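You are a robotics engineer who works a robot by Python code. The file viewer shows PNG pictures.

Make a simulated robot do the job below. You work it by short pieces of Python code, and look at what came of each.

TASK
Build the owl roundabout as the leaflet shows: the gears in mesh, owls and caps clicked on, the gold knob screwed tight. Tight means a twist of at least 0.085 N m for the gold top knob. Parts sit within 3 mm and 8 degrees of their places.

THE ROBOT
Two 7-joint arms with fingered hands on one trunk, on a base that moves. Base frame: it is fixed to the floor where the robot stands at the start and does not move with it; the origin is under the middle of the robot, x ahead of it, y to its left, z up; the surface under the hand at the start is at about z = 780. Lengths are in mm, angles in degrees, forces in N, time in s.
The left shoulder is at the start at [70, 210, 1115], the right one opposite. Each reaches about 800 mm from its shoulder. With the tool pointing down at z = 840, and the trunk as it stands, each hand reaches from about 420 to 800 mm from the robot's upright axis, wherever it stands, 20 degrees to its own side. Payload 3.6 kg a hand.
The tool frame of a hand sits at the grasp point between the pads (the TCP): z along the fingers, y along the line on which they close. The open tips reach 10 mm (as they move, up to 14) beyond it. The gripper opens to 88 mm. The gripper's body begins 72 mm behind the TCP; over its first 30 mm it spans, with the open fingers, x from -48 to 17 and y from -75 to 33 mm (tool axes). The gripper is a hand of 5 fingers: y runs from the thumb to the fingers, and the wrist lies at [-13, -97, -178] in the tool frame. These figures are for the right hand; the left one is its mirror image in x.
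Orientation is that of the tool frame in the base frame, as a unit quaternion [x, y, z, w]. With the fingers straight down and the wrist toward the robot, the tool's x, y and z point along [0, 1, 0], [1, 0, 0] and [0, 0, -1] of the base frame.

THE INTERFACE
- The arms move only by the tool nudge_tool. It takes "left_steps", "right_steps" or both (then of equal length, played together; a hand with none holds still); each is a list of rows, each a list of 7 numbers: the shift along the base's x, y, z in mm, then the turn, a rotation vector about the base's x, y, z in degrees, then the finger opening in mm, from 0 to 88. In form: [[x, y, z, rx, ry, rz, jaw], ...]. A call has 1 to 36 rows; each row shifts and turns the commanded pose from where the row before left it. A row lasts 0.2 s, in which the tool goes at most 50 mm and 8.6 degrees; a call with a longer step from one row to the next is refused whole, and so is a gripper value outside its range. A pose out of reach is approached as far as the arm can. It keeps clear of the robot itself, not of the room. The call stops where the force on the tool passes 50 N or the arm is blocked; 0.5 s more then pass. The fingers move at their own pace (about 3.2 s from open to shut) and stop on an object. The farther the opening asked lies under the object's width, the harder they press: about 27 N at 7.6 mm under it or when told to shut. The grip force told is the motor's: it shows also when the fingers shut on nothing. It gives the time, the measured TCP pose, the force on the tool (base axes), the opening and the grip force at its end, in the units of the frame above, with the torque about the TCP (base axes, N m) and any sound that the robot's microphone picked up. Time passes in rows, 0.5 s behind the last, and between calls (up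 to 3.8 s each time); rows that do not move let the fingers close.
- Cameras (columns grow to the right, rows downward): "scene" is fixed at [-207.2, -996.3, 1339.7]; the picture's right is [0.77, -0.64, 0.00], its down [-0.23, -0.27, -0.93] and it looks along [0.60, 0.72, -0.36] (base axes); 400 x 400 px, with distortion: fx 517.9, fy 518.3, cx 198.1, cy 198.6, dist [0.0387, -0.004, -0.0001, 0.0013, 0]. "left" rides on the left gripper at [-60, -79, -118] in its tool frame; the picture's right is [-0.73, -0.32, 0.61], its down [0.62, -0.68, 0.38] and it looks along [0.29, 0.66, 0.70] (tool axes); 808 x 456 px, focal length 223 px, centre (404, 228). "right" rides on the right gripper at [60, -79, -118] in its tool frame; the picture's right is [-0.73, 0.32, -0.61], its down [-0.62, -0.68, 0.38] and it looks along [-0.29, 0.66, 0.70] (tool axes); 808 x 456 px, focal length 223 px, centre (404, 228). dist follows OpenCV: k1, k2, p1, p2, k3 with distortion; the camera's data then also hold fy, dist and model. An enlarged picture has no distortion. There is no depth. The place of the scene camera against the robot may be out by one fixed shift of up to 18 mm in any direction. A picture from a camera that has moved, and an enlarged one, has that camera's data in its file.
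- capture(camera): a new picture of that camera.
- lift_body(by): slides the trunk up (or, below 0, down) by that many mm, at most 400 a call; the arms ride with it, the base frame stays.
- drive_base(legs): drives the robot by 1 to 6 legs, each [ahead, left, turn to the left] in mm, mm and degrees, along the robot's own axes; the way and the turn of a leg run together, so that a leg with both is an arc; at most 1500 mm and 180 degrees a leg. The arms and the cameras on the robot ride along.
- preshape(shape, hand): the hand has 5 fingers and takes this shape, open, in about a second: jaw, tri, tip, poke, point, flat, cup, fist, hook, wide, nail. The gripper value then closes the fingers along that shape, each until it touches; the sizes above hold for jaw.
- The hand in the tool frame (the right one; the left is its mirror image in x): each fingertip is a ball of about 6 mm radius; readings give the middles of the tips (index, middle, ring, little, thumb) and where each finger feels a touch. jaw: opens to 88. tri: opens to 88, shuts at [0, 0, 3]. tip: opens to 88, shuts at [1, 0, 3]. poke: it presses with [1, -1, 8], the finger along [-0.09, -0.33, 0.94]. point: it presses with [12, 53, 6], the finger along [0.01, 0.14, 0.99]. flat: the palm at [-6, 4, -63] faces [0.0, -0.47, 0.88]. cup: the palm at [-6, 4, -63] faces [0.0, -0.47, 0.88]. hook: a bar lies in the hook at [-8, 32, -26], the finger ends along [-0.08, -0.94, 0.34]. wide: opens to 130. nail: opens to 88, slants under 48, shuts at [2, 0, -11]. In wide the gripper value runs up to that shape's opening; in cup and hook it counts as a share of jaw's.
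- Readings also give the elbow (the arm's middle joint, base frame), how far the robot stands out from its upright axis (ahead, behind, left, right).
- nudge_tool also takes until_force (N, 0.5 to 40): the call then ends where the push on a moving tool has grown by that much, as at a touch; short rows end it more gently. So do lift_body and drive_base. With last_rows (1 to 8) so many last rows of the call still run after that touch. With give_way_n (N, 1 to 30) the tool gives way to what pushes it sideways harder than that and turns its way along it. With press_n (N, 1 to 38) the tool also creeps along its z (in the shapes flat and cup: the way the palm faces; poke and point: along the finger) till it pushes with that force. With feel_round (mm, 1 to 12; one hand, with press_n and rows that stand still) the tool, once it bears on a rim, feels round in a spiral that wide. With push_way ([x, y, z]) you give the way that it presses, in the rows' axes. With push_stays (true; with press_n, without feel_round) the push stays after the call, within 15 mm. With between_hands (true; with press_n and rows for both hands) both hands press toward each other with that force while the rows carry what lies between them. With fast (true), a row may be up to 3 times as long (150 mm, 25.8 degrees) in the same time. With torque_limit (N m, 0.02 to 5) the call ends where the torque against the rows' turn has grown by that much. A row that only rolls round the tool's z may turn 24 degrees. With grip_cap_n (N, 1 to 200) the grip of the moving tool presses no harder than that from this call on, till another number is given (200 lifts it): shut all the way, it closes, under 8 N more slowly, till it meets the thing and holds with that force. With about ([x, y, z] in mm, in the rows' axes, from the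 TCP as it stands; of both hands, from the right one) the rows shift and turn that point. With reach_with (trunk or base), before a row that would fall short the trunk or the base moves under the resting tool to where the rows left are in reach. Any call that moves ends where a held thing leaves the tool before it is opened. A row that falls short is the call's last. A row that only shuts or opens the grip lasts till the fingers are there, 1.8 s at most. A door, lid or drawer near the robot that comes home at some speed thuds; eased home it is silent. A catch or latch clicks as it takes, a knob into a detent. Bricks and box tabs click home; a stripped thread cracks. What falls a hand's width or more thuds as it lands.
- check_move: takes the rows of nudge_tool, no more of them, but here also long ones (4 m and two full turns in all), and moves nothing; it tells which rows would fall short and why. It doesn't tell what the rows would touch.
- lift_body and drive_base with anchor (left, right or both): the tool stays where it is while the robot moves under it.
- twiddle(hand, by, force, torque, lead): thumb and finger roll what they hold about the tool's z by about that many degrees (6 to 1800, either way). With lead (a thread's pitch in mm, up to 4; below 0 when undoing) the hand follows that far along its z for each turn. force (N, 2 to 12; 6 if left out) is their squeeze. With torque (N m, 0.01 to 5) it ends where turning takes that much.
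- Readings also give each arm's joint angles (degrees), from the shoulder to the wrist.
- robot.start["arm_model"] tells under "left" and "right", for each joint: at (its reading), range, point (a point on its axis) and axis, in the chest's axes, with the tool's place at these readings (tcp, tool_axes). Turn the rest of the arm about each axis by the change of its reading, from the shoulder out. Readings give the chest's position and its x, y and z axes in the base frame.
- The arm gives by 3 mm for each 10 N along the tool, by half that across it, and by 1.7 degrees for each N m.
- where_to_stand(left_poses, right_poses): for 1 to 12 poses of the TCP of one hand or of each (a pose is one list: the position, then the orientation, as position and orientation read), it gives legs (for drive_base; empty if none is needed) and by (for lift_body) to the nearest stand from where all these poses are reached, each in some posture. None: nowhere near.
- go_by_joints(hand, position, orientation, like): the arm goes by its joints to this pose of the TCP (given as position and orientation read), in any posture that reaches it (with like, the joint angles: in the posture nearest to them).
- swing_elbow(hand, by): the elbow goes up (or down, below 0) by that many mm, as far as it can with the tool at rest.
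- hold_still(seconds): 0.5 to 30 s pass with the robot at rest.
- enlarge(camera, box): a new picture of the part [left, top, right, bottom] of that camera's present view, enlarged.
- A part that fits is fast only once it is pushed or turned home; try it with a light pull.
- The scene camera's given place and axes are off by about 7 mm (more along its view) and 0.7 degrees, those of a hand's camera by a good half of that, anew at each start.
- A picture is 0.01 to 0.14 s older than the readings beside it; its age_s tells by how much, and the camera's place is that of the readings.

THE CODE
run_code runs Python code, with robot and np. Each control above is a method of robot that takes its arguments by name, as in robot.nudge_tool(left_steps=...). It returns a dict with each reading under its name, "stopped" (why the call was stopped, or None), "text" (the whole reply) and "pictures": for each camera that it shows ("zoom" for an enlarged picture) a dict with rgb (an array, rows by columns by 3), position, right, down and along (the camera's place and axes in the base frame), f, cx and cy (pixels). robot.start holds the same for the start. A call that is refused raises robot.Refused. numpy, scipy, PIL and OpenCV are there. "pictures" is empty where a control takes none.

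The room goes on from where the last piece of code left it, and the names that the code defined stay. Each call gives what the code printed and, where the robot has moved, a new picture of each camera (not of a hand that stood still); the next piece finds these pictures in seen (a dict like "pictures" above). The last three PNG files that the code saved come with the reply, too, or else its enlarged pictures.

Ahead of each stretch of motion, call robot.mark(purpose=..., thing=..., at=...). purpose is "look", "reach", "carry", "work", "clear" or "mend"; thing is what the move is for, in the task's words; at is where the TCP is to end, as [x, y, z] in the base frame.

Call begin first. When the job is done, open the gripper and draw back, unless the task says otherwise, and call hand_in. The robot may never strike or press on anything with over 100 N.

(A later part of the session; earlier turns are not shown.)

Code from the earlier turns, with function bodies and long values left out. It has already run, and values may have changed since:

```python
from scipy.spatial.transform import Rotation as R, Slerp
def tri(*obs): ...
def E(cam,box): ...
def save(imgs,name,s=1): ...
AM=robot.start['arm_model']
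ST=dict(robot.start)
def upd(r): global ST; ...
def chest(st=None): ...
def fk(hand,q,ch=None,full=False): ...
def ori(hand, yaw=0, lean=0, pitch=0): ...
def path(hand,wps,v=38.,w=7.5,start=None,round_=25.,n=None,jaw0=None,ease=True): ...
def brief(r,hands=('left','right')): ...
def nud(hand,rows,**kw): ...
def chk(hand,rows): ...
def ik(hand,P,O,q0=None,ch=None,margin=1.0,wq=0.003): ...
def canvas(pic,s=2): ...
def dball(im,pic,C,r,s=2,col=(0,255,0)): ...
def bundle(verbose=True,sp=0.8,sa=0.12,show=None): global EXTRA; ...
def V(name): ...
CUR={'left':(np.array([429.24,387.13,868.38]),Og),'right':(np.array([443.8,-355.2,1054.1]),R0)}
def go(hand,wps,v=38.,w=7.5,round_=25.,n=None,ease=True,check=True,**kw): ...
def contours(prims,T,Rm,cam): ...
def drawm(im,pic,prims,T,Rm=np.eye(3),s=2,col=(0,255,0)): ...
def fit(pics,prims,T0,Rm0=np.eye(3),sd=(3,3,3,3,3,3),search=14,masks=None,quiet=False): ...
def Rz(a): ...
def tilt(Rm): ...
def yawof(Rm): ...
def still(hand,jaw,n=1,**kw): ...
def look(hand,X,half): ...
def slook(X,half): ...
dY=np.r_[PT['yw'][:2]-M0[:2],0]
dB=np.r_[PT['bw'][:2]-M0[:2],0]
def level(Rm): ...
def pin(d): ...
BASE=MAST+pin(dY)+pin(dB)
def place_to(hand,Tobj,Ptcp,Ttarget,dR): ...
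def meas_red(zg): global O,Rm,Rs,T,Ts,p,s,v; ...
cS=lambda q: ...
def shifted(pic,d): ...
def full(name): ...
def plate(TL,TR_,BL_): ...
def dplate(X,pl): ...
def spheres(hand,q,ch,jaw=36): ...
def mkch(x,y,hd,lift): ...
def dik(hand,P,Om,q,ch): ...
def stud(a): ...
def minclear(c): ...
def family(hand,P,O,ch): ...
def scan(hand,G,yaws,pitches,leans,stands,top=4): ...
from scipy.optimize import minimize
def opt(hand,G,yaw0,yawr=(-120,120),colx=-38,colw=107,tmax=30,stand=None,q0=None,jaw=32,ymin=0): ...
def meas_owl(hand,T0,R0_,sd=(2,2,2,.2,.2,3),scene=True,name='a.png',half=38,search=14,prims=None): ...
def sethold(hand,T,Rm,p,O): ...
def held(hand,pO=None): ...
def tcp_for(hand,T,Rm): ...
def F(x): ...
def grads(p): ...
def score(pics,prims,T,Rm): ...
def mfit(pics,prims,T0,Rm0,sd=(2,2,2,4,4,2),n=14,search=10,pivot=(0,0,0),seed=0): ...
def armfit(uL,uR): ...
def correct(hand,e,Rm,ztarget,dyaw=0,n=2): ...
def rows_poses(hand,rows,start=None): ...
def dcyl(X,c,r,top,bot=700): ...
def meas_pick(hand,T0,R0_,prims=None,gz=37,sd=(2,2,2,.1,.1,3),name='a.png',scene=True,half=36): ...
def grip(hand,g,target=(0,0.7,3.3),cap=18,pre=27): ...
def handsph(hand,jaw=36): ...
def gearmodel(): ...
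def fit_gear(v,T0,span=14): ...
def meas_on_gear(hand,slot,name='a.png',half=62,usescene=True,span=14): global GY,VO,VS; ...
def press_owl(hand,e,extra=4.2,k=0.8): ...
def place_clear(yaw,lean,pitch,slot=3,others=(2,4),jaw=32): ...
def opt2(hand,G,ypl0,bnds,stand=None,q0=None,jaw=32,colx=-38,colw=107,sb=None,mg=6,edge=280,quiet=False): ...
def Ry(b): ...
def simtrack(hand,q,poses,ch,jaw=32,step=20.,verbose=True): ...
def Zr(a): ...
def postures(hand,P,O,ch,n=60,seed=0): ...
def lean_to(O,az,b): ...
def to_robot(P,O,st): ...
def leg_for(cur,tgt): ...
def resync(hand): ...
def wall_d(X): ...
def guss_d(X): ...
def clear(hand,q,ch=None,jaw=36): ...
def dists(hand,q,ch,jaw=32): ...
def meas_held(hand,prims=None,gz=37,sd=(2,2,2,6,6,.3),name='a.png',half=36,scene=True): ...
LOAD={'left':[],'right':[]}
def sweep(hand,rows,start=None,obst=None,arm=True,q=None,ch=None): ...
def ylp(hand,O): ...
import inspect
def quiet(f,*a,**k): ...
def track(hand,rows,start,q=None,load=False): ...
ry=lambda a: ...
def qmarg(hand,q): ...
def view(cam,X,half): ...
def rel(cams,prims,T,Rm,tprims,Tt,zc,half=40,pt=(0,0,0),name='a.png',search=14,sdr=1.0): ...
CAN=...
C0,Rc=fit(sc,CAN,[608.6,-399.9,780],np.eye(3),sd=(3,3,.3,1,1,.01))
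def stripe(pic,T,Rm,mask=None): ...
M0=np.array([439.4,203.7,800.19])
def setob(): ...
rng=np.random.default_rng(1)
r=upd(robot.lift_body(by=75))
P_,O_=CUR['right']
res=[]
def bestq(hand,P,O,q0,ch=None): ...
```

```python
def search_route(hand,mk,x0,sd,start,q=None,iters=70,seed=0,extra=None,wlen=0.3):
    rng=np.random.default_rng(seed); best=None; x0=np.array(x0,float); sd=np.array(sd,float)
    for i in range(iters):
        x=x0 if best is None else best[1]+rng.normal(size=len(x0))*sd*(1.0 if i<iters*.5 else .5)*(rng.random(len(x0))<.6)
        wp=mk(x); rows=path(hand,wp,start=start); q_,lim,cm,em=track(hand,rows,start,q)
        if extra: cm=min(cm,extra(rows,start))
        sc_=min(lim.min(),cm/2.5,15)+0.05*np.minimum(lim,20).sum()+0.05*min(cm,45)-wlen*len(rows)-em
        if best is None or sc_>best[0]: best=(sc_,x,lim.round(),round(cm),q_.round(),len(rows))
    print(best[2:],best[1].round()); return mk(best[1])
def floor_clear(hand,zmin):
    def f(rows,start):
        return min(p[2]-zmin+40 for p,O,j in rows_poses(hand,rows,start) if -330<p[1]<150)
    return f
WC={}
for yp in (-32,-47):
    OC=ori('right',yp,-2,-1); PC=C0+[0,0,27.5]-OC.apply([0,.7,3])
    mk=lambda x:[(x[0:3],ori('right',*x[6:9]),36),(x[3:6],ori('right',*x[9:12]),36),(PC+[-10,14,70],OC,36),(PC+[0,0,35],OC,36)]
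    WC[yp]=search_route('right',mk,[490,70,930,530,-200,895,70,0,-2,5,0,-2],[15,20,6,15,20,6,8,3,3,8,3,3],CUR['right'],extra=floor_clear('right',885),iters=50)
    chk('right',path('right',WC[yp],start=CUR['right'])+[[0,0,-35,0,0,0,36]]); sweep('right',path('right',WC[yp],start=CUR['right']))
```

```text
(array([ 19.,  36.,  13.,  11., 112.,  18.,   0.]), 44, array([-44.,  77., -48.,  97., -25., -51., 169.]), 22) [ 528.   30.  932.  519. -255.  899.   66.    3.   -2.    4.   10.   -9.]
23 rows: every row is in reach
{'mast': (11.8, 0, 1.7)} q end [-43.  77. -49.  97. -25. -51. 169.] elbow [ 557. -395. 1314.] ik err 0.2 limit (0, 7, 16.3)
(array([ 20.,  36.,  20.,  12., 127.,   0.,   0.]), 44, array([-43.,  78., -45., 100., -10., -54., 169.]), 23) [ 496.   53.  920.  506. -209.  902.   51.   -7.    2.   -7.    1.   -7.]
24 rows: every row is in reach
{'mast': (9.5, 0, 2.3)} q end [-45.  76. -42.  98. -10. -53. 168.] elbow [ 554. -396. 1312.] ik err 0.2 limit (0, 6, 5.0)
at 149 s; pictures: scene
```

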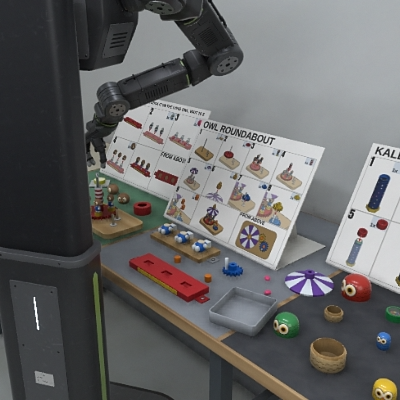

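```python
OC=ori('right',-32,-2,-1); PC=C0+[0,0,27.5]-OC.apply([0,.7,3])
robot.mark(purpose="reach",thing="canopy",at=[float(x) for x in PC])
r=go('right',WC[-32])
print(clear('right',ST['right_joint angles']))
g,Rm=meas_pick('right',C0,np.eye(3),CAN,27.5,sd=(2,2,2,.5,.5,.01),half=62,scene=False)
```

```text
stopped: None | t 154.4
  right [608.3, -398.4, 845.0] [0.875, 0.483, -0.02, -0.001] F [0.1, 0.7, -0.4] T [0.0, -0.01, -0.01] gap 34.6 grip 0.1
    tips [[7.6, 24.3, 2.4], [-6.9, 23.8, 3.1], [-20.8, -6.7, -47.0], [-29.8, -6.8, -52.4], [-0.2, -24.6, 3.4]] q [-41.8, 78.1, -50.6, 97.3, -25.1, -51.6, 169.8] elbow [562.1, -397.9, 1308.0]
   * right joints allow a turn about the tool's z of : [110.0, -40.0]
    CUR [ 608.35 -399.4   845.76] cam-derived [ 609.03 -397.08  844.75] rot err [ 0.21  0.16 -0.41]
{'owlleaf': (70, 'hand'), 'kal': (89, 'hand'), 'leftleaf': (474, 'cam'), 'wall': (287, 'hand'), 'wedge': (166, 'hand')}
seen at [ 610.08 -397.9   777.57] tilt [ 0.37 -0.39] yaw 0.0 grip point in tool [ 1.13  2.44 39.63]
at 154 s; pictures: scene, right, a.png
```

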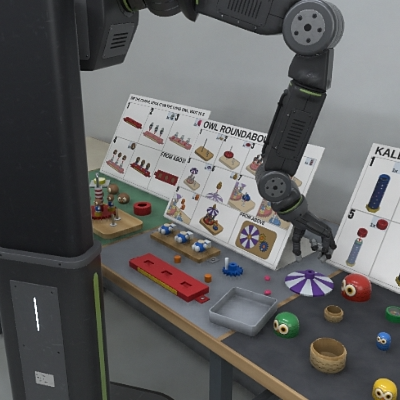

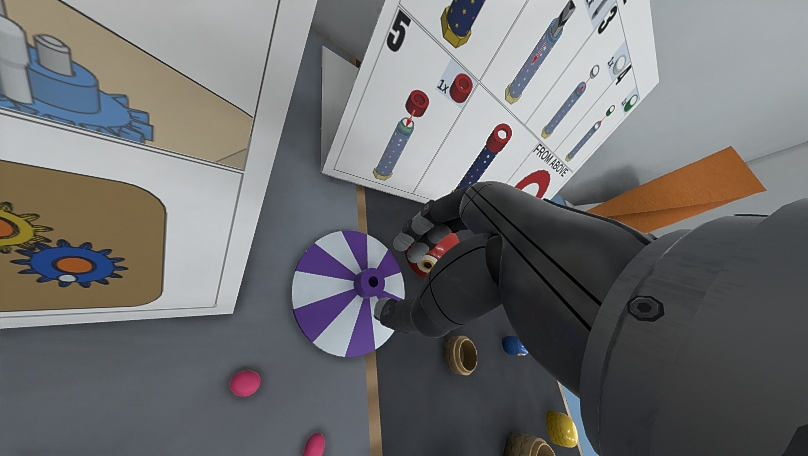

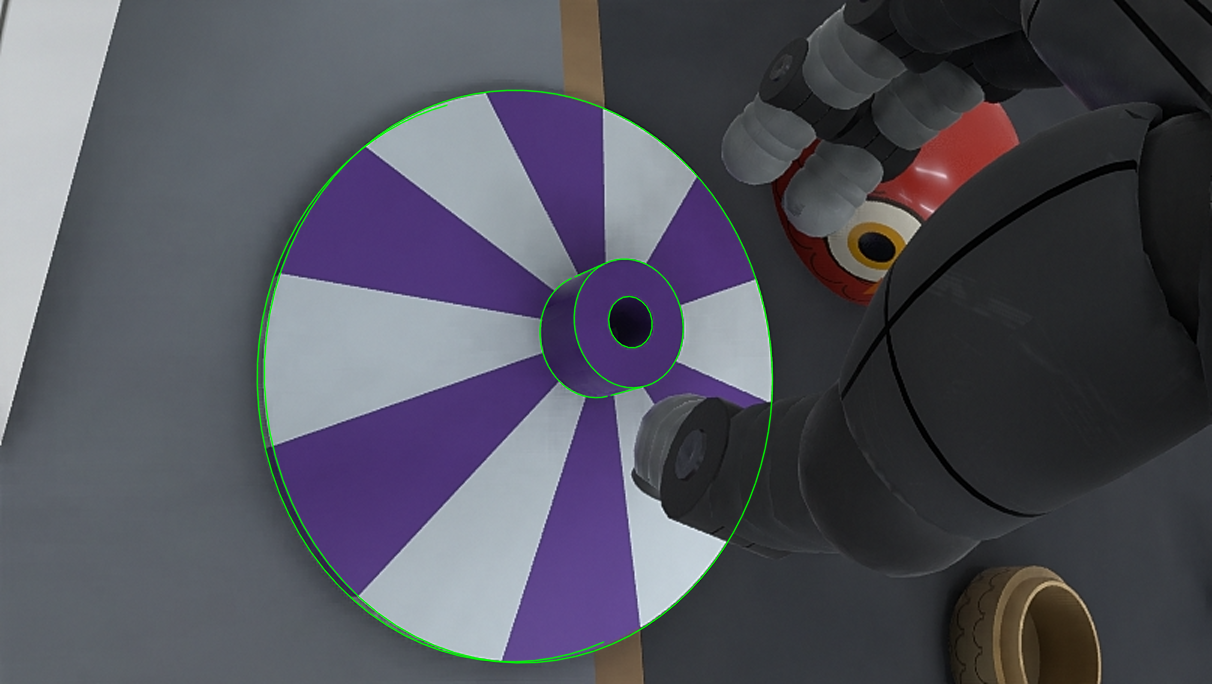

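```python
PC=C0+[0,0,26.7]-OC.apply([0,.7,3])
r=go('right',[(PC,OC,36)],v=14,until_force=4)
g,Rm=meas_pick('right',C0,np.eye(3),CAN,26.7,sd=(2,2,2,.5,.5,.01),half=62,scene=True)
```

```text
stopped: None | t 156.5
  right [608.3, -398.4, 809.8] [0.875, 0.483, -0.02, -0.001] F [0.0, -0.3, -0.1] T [0.04, 0.0, -0.01] gap 34.6 grip 0.0
    tips [[7.6, 24.3, 2.4], [-6.9, 23.8, 3.1], [-20.8, -6.7, -47.0], [-29.8, -6.8, -52.4], [-0.2, -24.6, 3.4]] q [-37.9, 70.1, -50.2, 88.3, -26.5, -47.7, 165.8] elbow [538.3, -396.4, 1278.8]
   * right joints allow a turn about the tool's z of : [120.0, -30.0]
    CUR [ 608.35 -399.4   809.96] cam-derived [ 607.95 -398.15  808.12] rot err [ 0.36  0.16 -0.33]
seen at [ 610.15 -398.51  777.65] tilt [ 0.22 -0.63] yaw -0.0 grip point in tool [0.79 2.39 3.69]
at 156 s; pictures: scene, right, a.png
```

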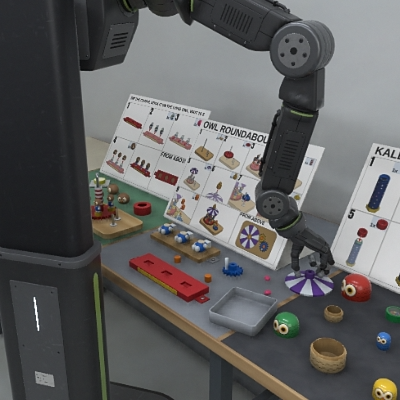

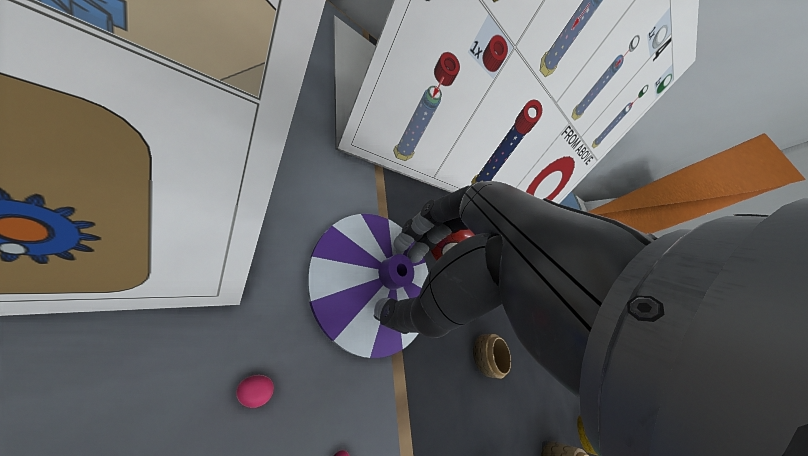

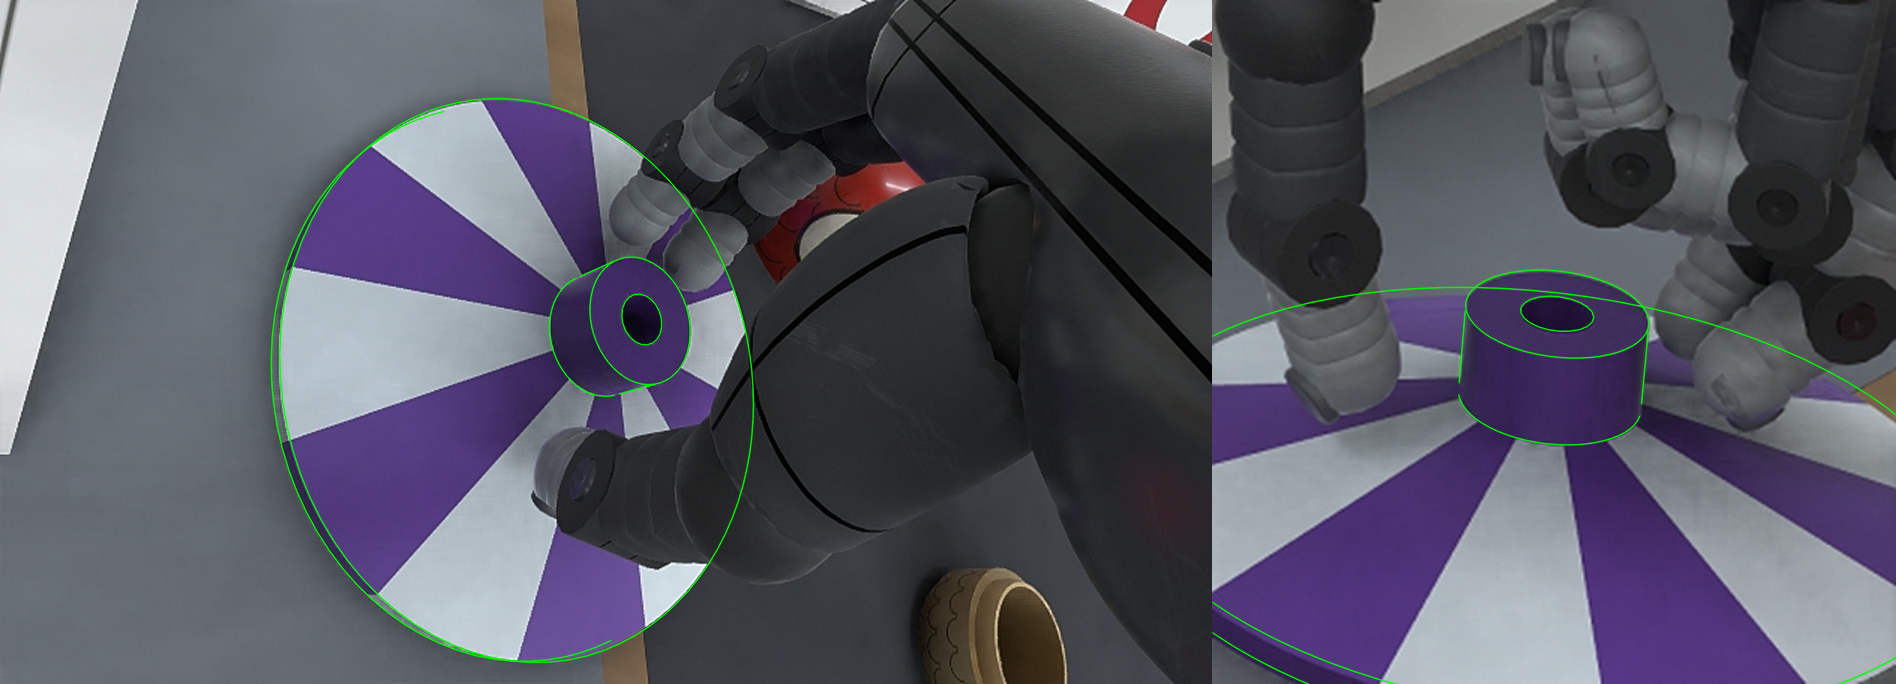

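```python
r=grip('right',g,target=(0,1.0,3.0),cap=14,pre=29)
T,Rm=meas_held('right',CAN,26.7,sd=(2,2,2,3,3,.01),half=62,scene=False); print(T)
LOAD['right']=[(44*np.cos(a),44*np.sin(a),8,9) for a in np.arange(0,6.28,0.3927)]+[(0,0,8,6)]
v=look('right',T+[0,0,10],62); sp=stripe(v,T,Rm); print('stripe',sp,'yaw',yawof(Rm))
Pm,Om=tcp_for('right',[M0[0],M0[1],932],Rz(135)); print(ylp('right',Om))
P_=CUR['right'][0]
mk=lambda x:[(P_+[0,0,35],OC,0),(P_+[-22,10,80],OC,0),(x[3:6],ori('right',*x[9:12]),0),(x[0:3],ori('right',*x[6:9]),0),(Pm+[8,-45,12],Om,0),(Pm,Om,0)]
wp=mk(np.array([505,30,955,519,-255,905,70,0,-2,4,3,-4.]))
rows=path('right',wp,start=CUR['right']); sweep('right',rows); chk('right',rows+[[0,0,-58,0,0,0,0]])
```

```text
stopped: None | t 158.6
  right [607.9, -399.0, 807.0] [0.876, 0.483, -0.02, -0.001] F [-1.0, -1.2, 2.1] T [0.02, 0.01, 0.0] gap 15.8 grip 9.8
    tips [[8.1, 11.6, 3.5], [-7.0, 12.6, 2.6], [-19.8, -5.7, -52.4], [-30.1, -7.8, -55.9], [0.8, -14.2, 1.4]] q [-37.6, 69.8, -50.1, 87.8, -26.5, -47.5, 165.6] elbow [535.5, -394.8, 1274.5]
   * left_mean force : [-0.08, 0.15, -0.05]
   * right_mean force : [-0.14, -0.19, 0.44]
   * right_touch : [[6.2, 10.2, 3.5], [-5.0, 10.6, 4.0], None, None, [-1.4, -10.3, 1.5]]
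   * right joints allow a turn about the tool's z of : [120.0, -30.0]
held: tilt [ 0.56 -0.38] change [-0.08  0.43 -0.01] grip point in tool [-0.16 -0.07  2.11]
[ 608.7  -399.45  778.65]
stripe 18.973337469014492 yaw -0.16
[102.7  -1.9  -0.5]
{'mast': (31.0, 2, 24.0), 'load:owlleaf': (27.3, '', 4.7), 'load:mast': (13.2, '', 24.0)} q end [ 17.  25. -75. 121.  15. -65.  10.] elbow [ 567. -162. 1114.] ik err 0.2 limit (0, 7, 2.7)
25 rows: every row is in reach
at 159 s; pictures: scene, right, a.png
```

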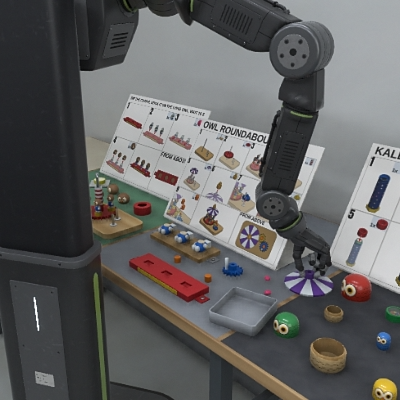

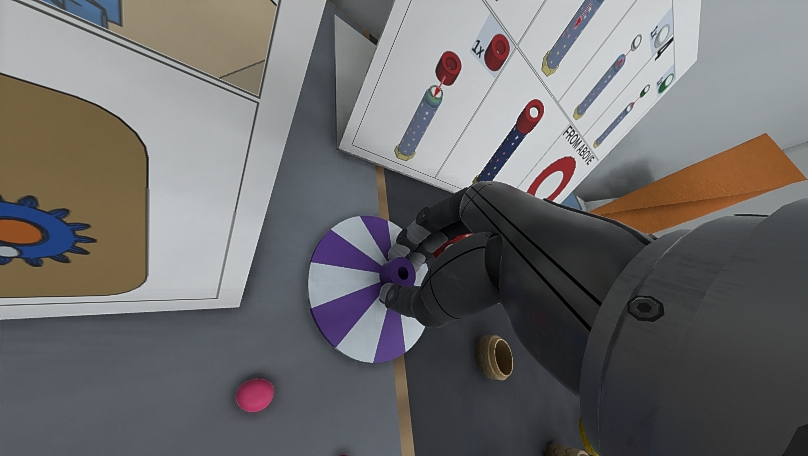

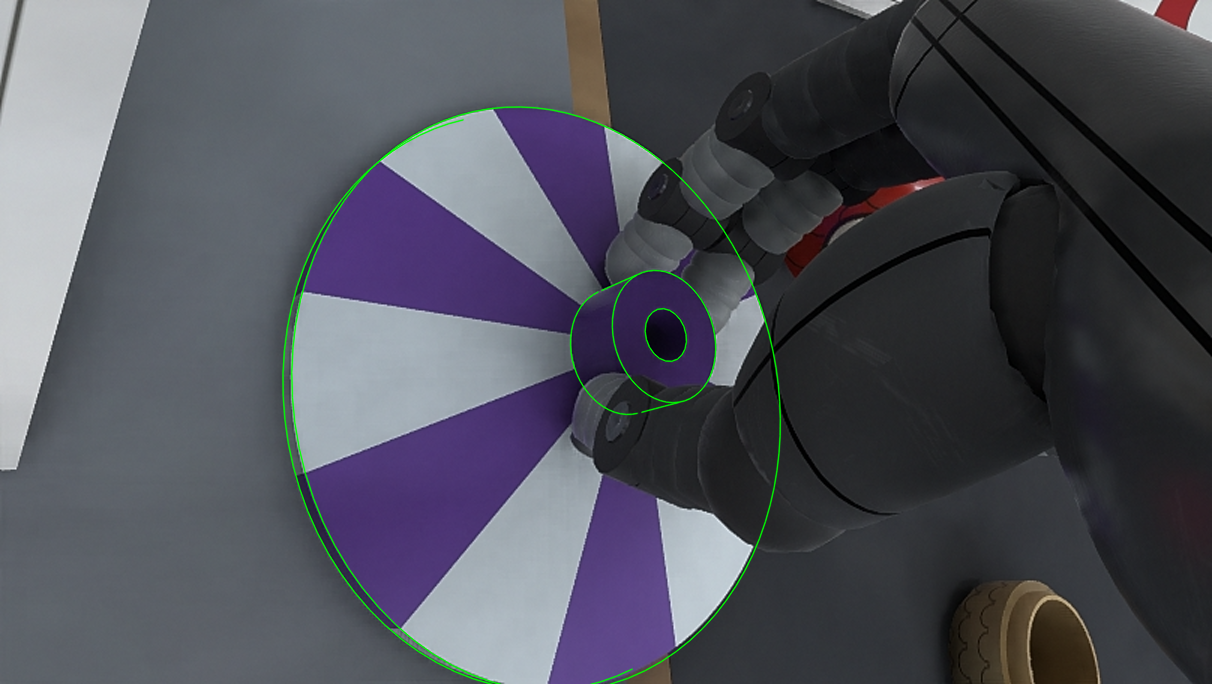

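```python
Pm,Om=tcp_for('right',[M0[0],M0[1],932],Rz(133.3))
wp=mk(np.array([505,30,955,519,-255,905,70,0,-2,4,3,-4.]))
robot.mark(purpose="carry",thing="canopy",at=[float(x) for x in Pm-[0,0,56]])
r=go('right',wp)
T,Rm=meas_held('right',CAN,26.7,sd=(2,2,2,3,3,.01),half=62,scene=False,name='b.png'); print(T)
MT2=[('l',[0,0,80],4,26),('l',[0,0,108],3.9,10),('l',[0,0,56],10,22),('c',[0,0,78],10,'near')]
e,t=rel(['scene','left'],CAN,T,Rm,MT2,M0,925,half=70)
```

```text
stopped: None | t 164.8
  right [440.4, 204.8, 959.4] [-0.095, 0.995, -0.004, 0.017] F [-0.6, -0.1, -0.8] T [0.0, -0.01, -0.01] gap 15.3 grip 9.6
    tips [[6.4, 12.3, 3.7], [-7.0, 12.6, 2.6], [-20.8, -3.9, -55.1], [-31.2, -4.3, -58.5], [-0.6, -13.9, 1.4]] q [16.1, 24.4, -75.0, 121.1, 12.8, -65.4, 12.2] elbow [565.1, -164.3, 1113.5]
   * right_touch : [[4.8, 8.3, 3.1], [-6.1, 10.6, 3.9], None, None, [-0.7, -9.7, 1.8]]
   * right joints allow a turn about the tool's z of : [70.0, -170.0]
    CUR [439.15 203.74 960.81] cam-derived [442.68 205.79 959.24] rot err [-0.29  0.01 -0.22]
held: tilt [0.65 2.  ] change [-1.71  0.64  0.  ] grip point in tool [-0.72 -0.08  1.83]
[443.16 204.9  930.76]
scene n [-0.88  0.47] lateral -0.25 tilt -0.12 target shift -0.05 z 928.1
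left n [0.87 0.49] lateral 0.98 tilt 1.68 target shift -0.41 z 929.7
offset [0.69 0.76] resid [-0.  0.] tilt [1.01 1.63]
at 165 s; pictures: scene, right, b.png, a.png
```

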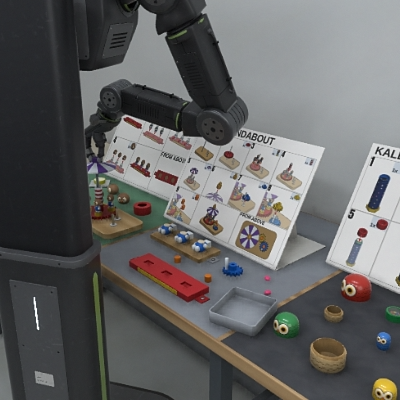

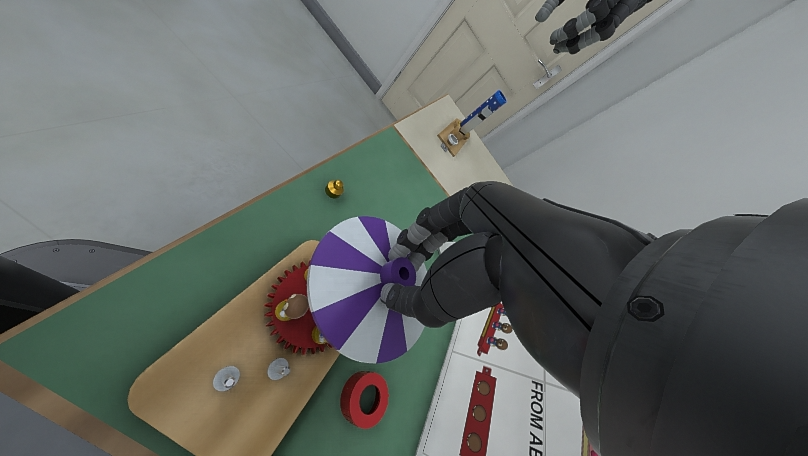

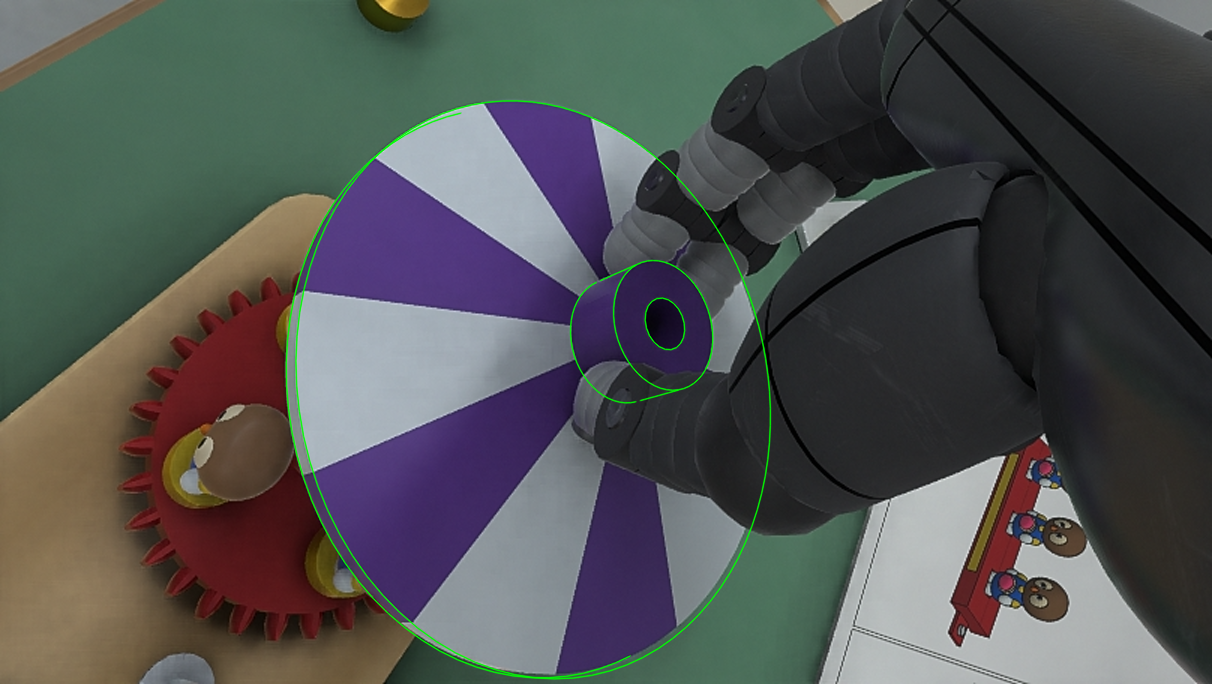

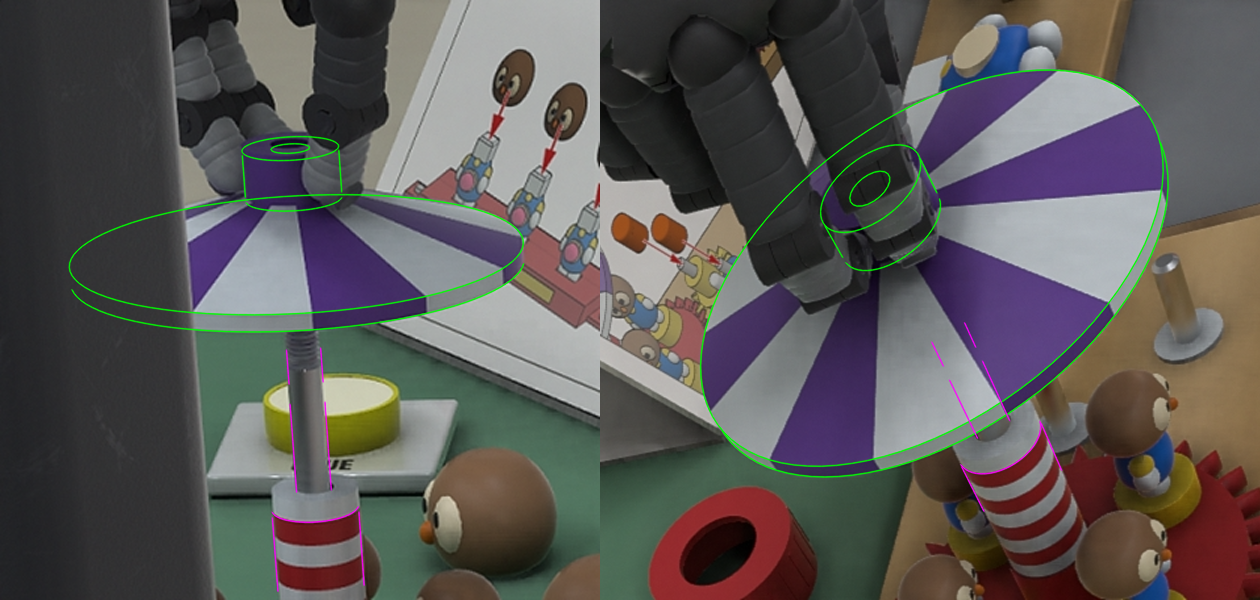

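```python
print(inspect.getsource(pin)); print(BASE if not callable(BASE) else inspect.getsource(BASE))
PINS=pin(dY)+pin(dB)
v=look('right',M0+[0,-45,40],110)
Tb,Rb=fit(v,PINS,M0,np.eye(3),sd=(3,3,1,.01,.01,.3)); Ta,Ra=fit(v,CAN,T,Rm,sd=(3,3,3,.1,.1,.01)); print(Tb,Ta,Ta-Tb)
im=canvas(v,1.5); drawm(im,v,PINS,Tb,Rb,s=1.5); drawm(im,v,CAN,Ta,Ra,s=1.5); save(im,'a.png')
s_=slook(M0+[0,-50,40],80); l_=look('left',M0+[0,-50,40],90)
T1,R1=fit([s_,l_],PINS+MT2[:1]+[('l',[0,0,56],10,22)],M0,np.eye(3),sd=(3,3,.5,.01,.01,1.5)); print(T1,yawof(R1))
```

```text
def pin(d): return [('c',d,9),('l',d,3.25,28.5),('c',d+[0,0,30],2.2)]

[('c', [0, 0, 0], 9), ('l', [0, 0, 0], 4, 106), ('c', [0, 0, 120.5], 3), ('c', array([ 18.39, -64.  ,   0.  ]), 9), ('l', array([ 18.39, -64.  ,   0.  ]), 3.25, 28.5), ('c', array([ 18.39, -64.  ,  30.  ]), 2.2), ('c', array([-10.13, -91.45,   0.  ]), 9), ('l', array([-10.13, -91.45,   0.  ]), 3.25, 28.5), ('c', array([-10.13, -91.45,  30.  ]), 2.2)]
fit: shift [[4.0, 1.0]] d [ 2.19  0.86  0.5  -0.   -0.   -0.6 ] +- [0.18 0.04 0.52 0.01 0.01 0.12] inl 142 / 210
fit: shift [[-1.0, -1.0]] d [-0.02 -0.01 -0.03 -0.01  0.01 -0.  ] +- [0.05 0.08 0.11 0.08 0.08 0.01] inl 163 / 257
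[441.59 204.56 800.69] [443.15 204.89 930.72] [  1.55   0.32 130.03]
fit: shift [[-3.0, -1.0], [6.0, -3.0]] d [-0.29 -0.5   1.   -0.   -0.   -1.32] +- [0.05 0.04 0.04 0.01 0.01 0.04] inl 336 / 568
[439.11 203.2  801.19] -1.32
at 165 s; pictures: a.png
```

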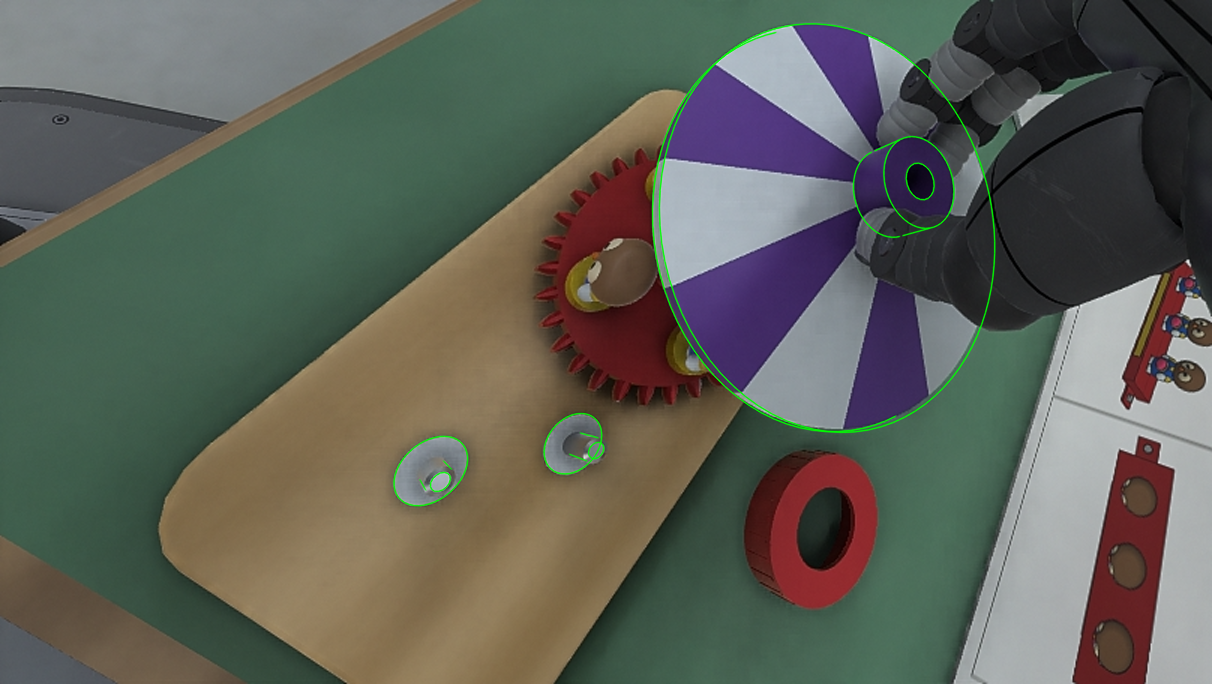

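```python
M0=np.array([439.15,203.3,800.19]); dY=Rz(-1.3)@dY; dB=Rz(-1.3)@dB
MT2=[('l',[0,0,80],4,22),('l',[0,0,56],10,22)]
r=correct('right',np.array([0.65,0.7,0]),Rm,-7,dyaw=-1)
T,Rm=meas_held('right',CAN,26.7,sd=(2,2,2,2,2,.01),half=62,scene=False,name='b.png'); print(T)
e,t=rel(['scene','left'],CAN,T,Rm,MT2,M0,920,half=70)
PINS=pin(dY)+pin(dB); v=look('right',M0+[0,-45,40],110)
Tb,Rb=fit(v,PINS,M0,np.eye(3),sd=(3,3,1,.01,.01,.01)); Ta,Ra=fit(v,CAN,T,Rm,sd=(3,3,3,.1,.1,.01)); print(Ta-Tb)
```

```text
stopped: None | t 165.6
  right [439.8, 203.9, 951.9] [-0.085, 0.996, 0.012, 0.025] F [0.9, -0.8, -0.1] T [0.0, -0.04, 0.01] gap 15.3 grip 10.1
    tips [[6.4, 12.3, 3.7], [-7.0, 12.6, 2.6], [-20.8, -3.9, -55.1], [-31.2, -4.3, -58.5], [-0.6, -13.9, 1.4]] q [14.0, 25.2, -75.2, 120.9, 9.0, -62.5, 13.3] elbow [560.6, -174.0, 1109.0]
   * right_touch : [[4.7, 8.9, 4.1], [-5.8, 10.4, 4.4], None, None, [-0.9, -9.7, 2.4]]
   * right joints allow a turn about the tool's z of : [80.0, -170.0]
    CUR [438.18 202.06 953.81] cam-derived [439.24 203.55 953.01] rot err [-0.29  0.07 -0.3 ]
held: tilt [0.08 0.09] change [-0.09  0.03 -0.  ] grip point in tool [-0.72 -0.07  1.89]
[440.   203.62 924.45]
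scene n [-0.88  0.47] lateral 0.95 tilt -1.33 target shift 0.05 z 924.3
left n [0.87 0.49] lateral -1.19 tilt 0.21 target shift 0.13 z 923.5
offset [-1.22 -0.27] resid [-0.  0.] tilt [ 0.89 -1.15]
fit: shift [[7.0, 0.0]] d [2.24 1.5  0.49 0.   0.   0.  ] +- [0.11 0.04 0.5  0.01 0.01 0.01] inl 132 / 210
fit: shift [[-1.0, -1.0]] d [-0.02  0.13 -0.09  0.03  0.02 -0.  ] +- [0.05 0.08 0.12 0.08 0.09 0.01] inl 161 / 257
[ -1.42  -1.05 123.68]
at 166 s; pictures: scene, right, b.png, a.png
```

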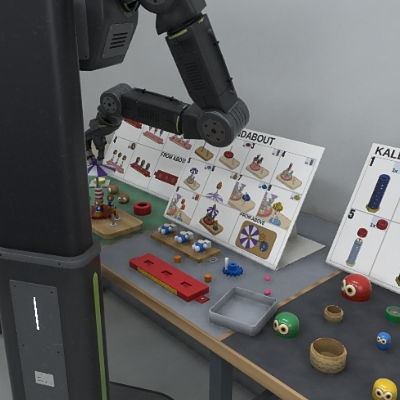

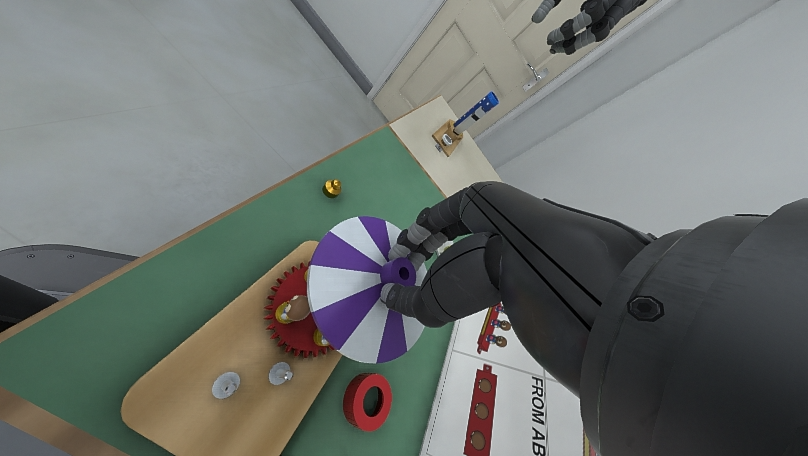

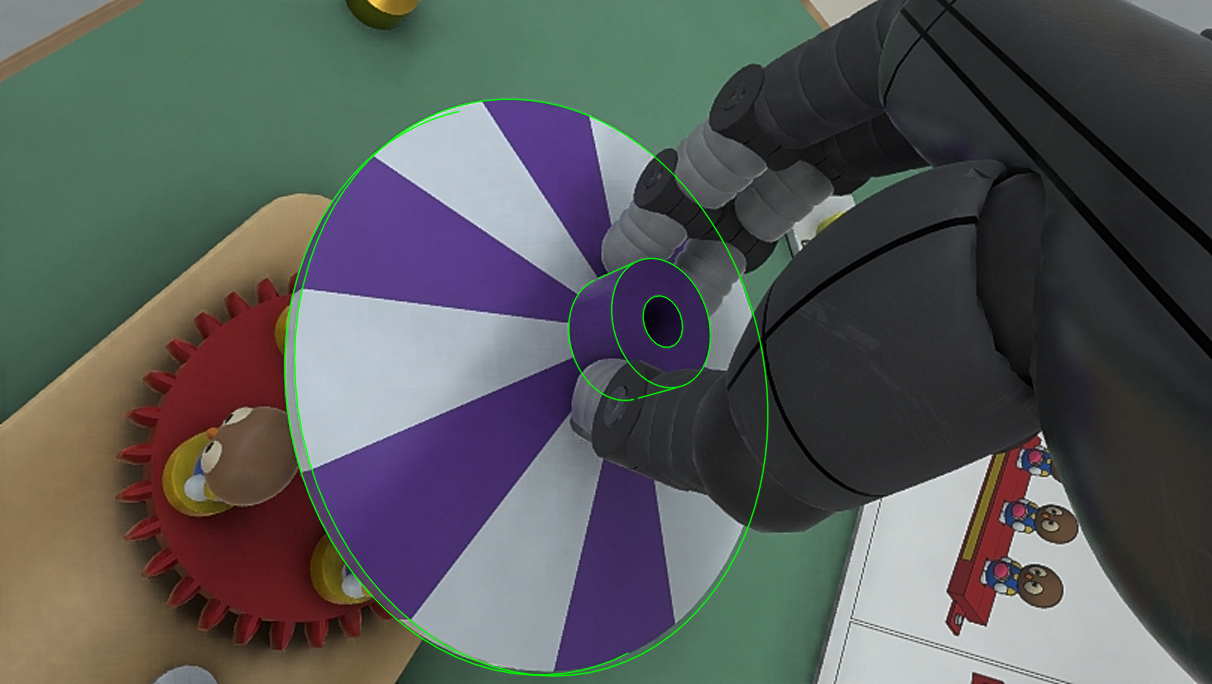

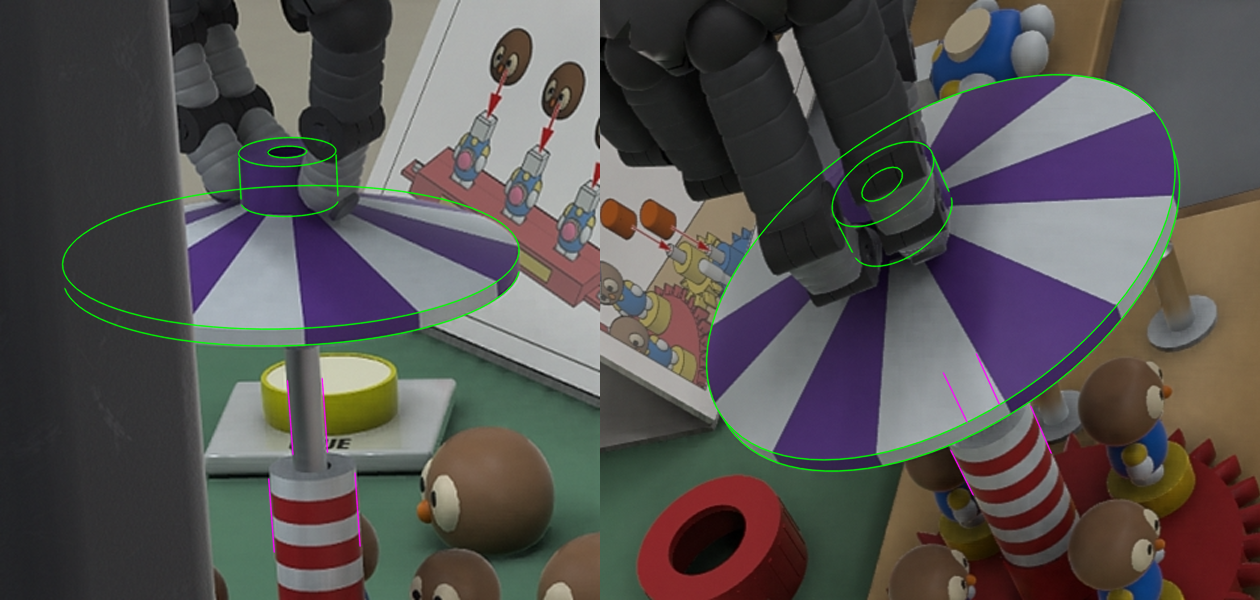

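```python
rows=[[0.9,0.4,-2,0,0,0,0],[0,0,-2,0,0,0,0],[0,0,-2,0,0,0,0],[0,0,-3,0,0,0,0]]+[[0,0,-5,0,0,0,0]]*7+[[0,0,-3,0,0,0,0],[0,0,-2,0,0,0,0]]
r=nud('right',rows,until_force=3.5); resync('right'); print(CUR['right'][0])
T,Rm=meas_held('right',CAN,26.7,sd=(2,2,2,2,2,.01),half=62,scene=False,name='b.png'); print(T)
save([canvas(slook(M0+[0,0,80],70),1.7)[:680],canvas(look('left',M0+[0,0,80],70),1.5)[:680,250:950]],'a.png')
```

```text
stopped: stopped in row 13 (right hand): the force on the tool changed by as much as was asked; the commanded pose now lies on the row's line, as far along as the tool got | t 169.0
  right [440.6, 203.5, 905.0] [-0.085, 0.996, 0.012, 0.025] F [-0.8, 0.2, 0.2] T [0.01, 0.0, 0.01] gap 15.8 grip 12.3
    tips [[8.2, 12.4, 2.7], [-8.1, 13.7, 2.0], [-20.8, -3.9, -55.1], [-31.2, -4.3, -58.5], [0.4, -14.3, 2.7]] q [12.2, 24.8, -75.9, 111.9, 7.3, -53.5, 12.4] elbow [548.9, -176.5, 1108.4]
   * right_touch : [[6.0, 9.1, 2.6], [-7.2, 10.2, 3.5], None, None, [-1.0, -10.8, 3.3]]
   * right joints allow a turn about the tool's z of : [80.0, -170.0]
   * stopped in row 13 (right hand) : the force on the tool changed by as much as was asked; the commanded pose now lies on the row's line, as far along as the tool got
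[440.57 203.46 905.12]
held: tilt [-0.26  0.47] change [-0.23 -0.39 -0.01] grip point in tool [-0.56  0.23  1.77]
[441.24 203.56 876.8 ]
at 169 s; pictures: scene, right, b.png, a.png
```

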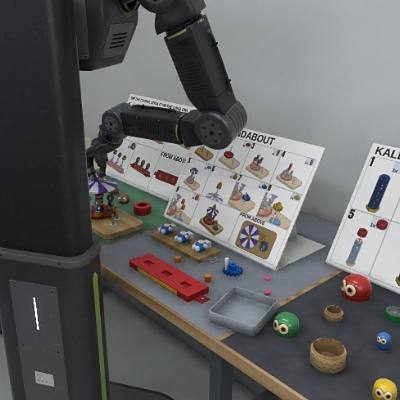

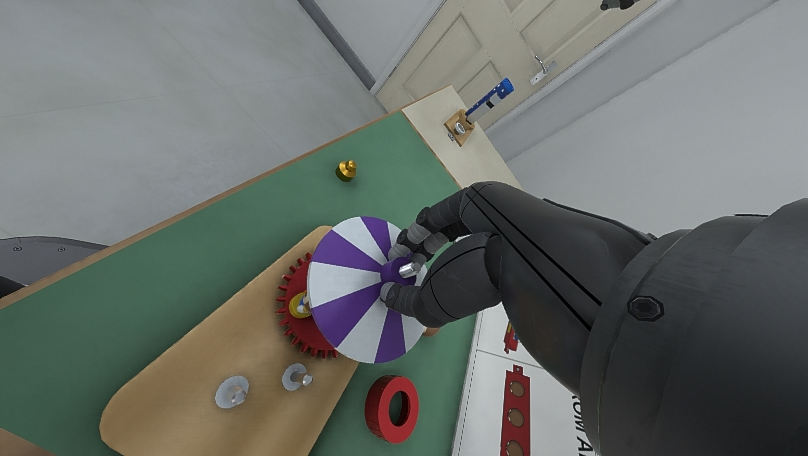

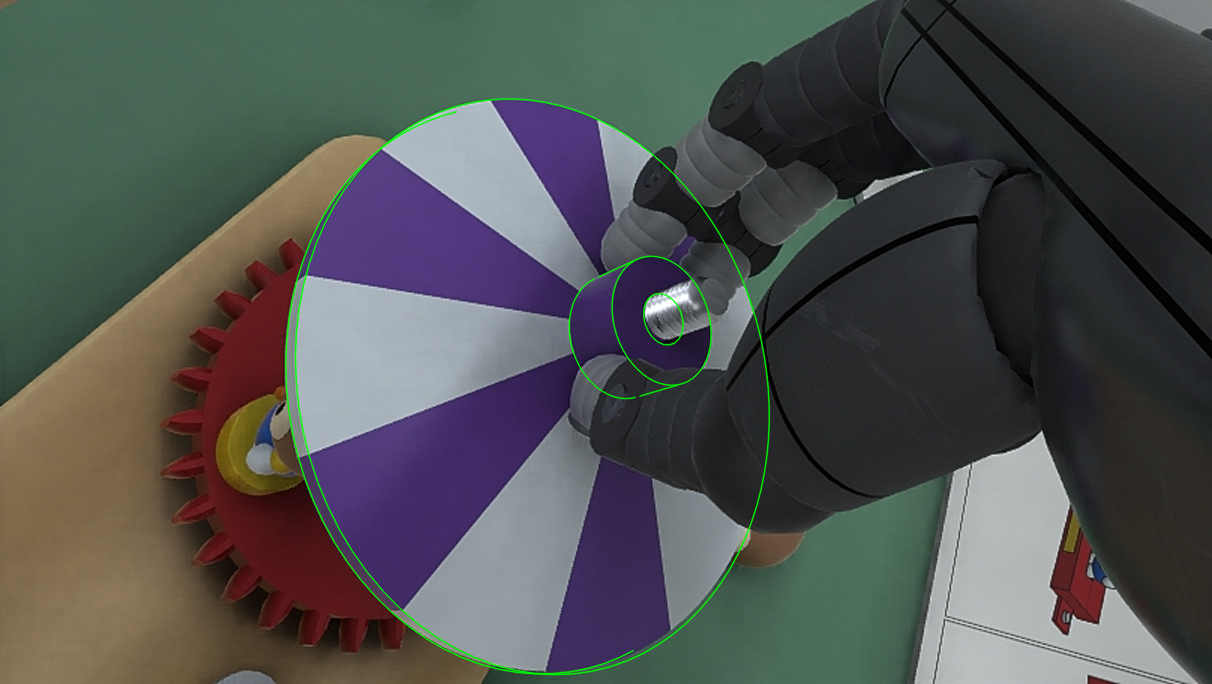

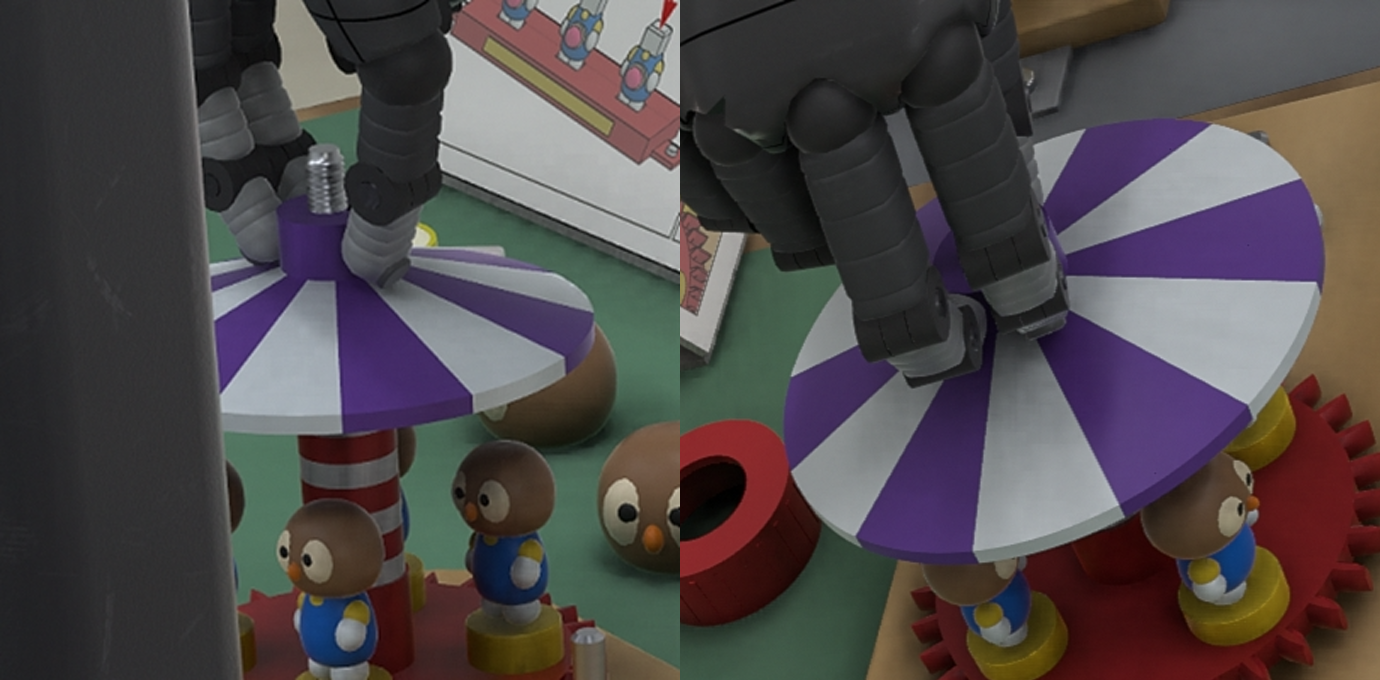

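```python
K0=np.array([341.,345,780])
kr=look('right',K0+[0,0,15],30); kl=look('left',K0+[0,0,15],30); th=look('right',M0+[0,0,114],13); ths=slook(M0+[0,0,114],13)
lf=E('scene',[208,175,232,199])
save([kr['rgb'][:,170:640],kl['rgb'][:,170:640]],'a.png',1.7); save([th['rgb'][:400,170:640],ths,lf],'b.png',1.5)
```

```text
at 169 s; pictures: a.png, b.png
```

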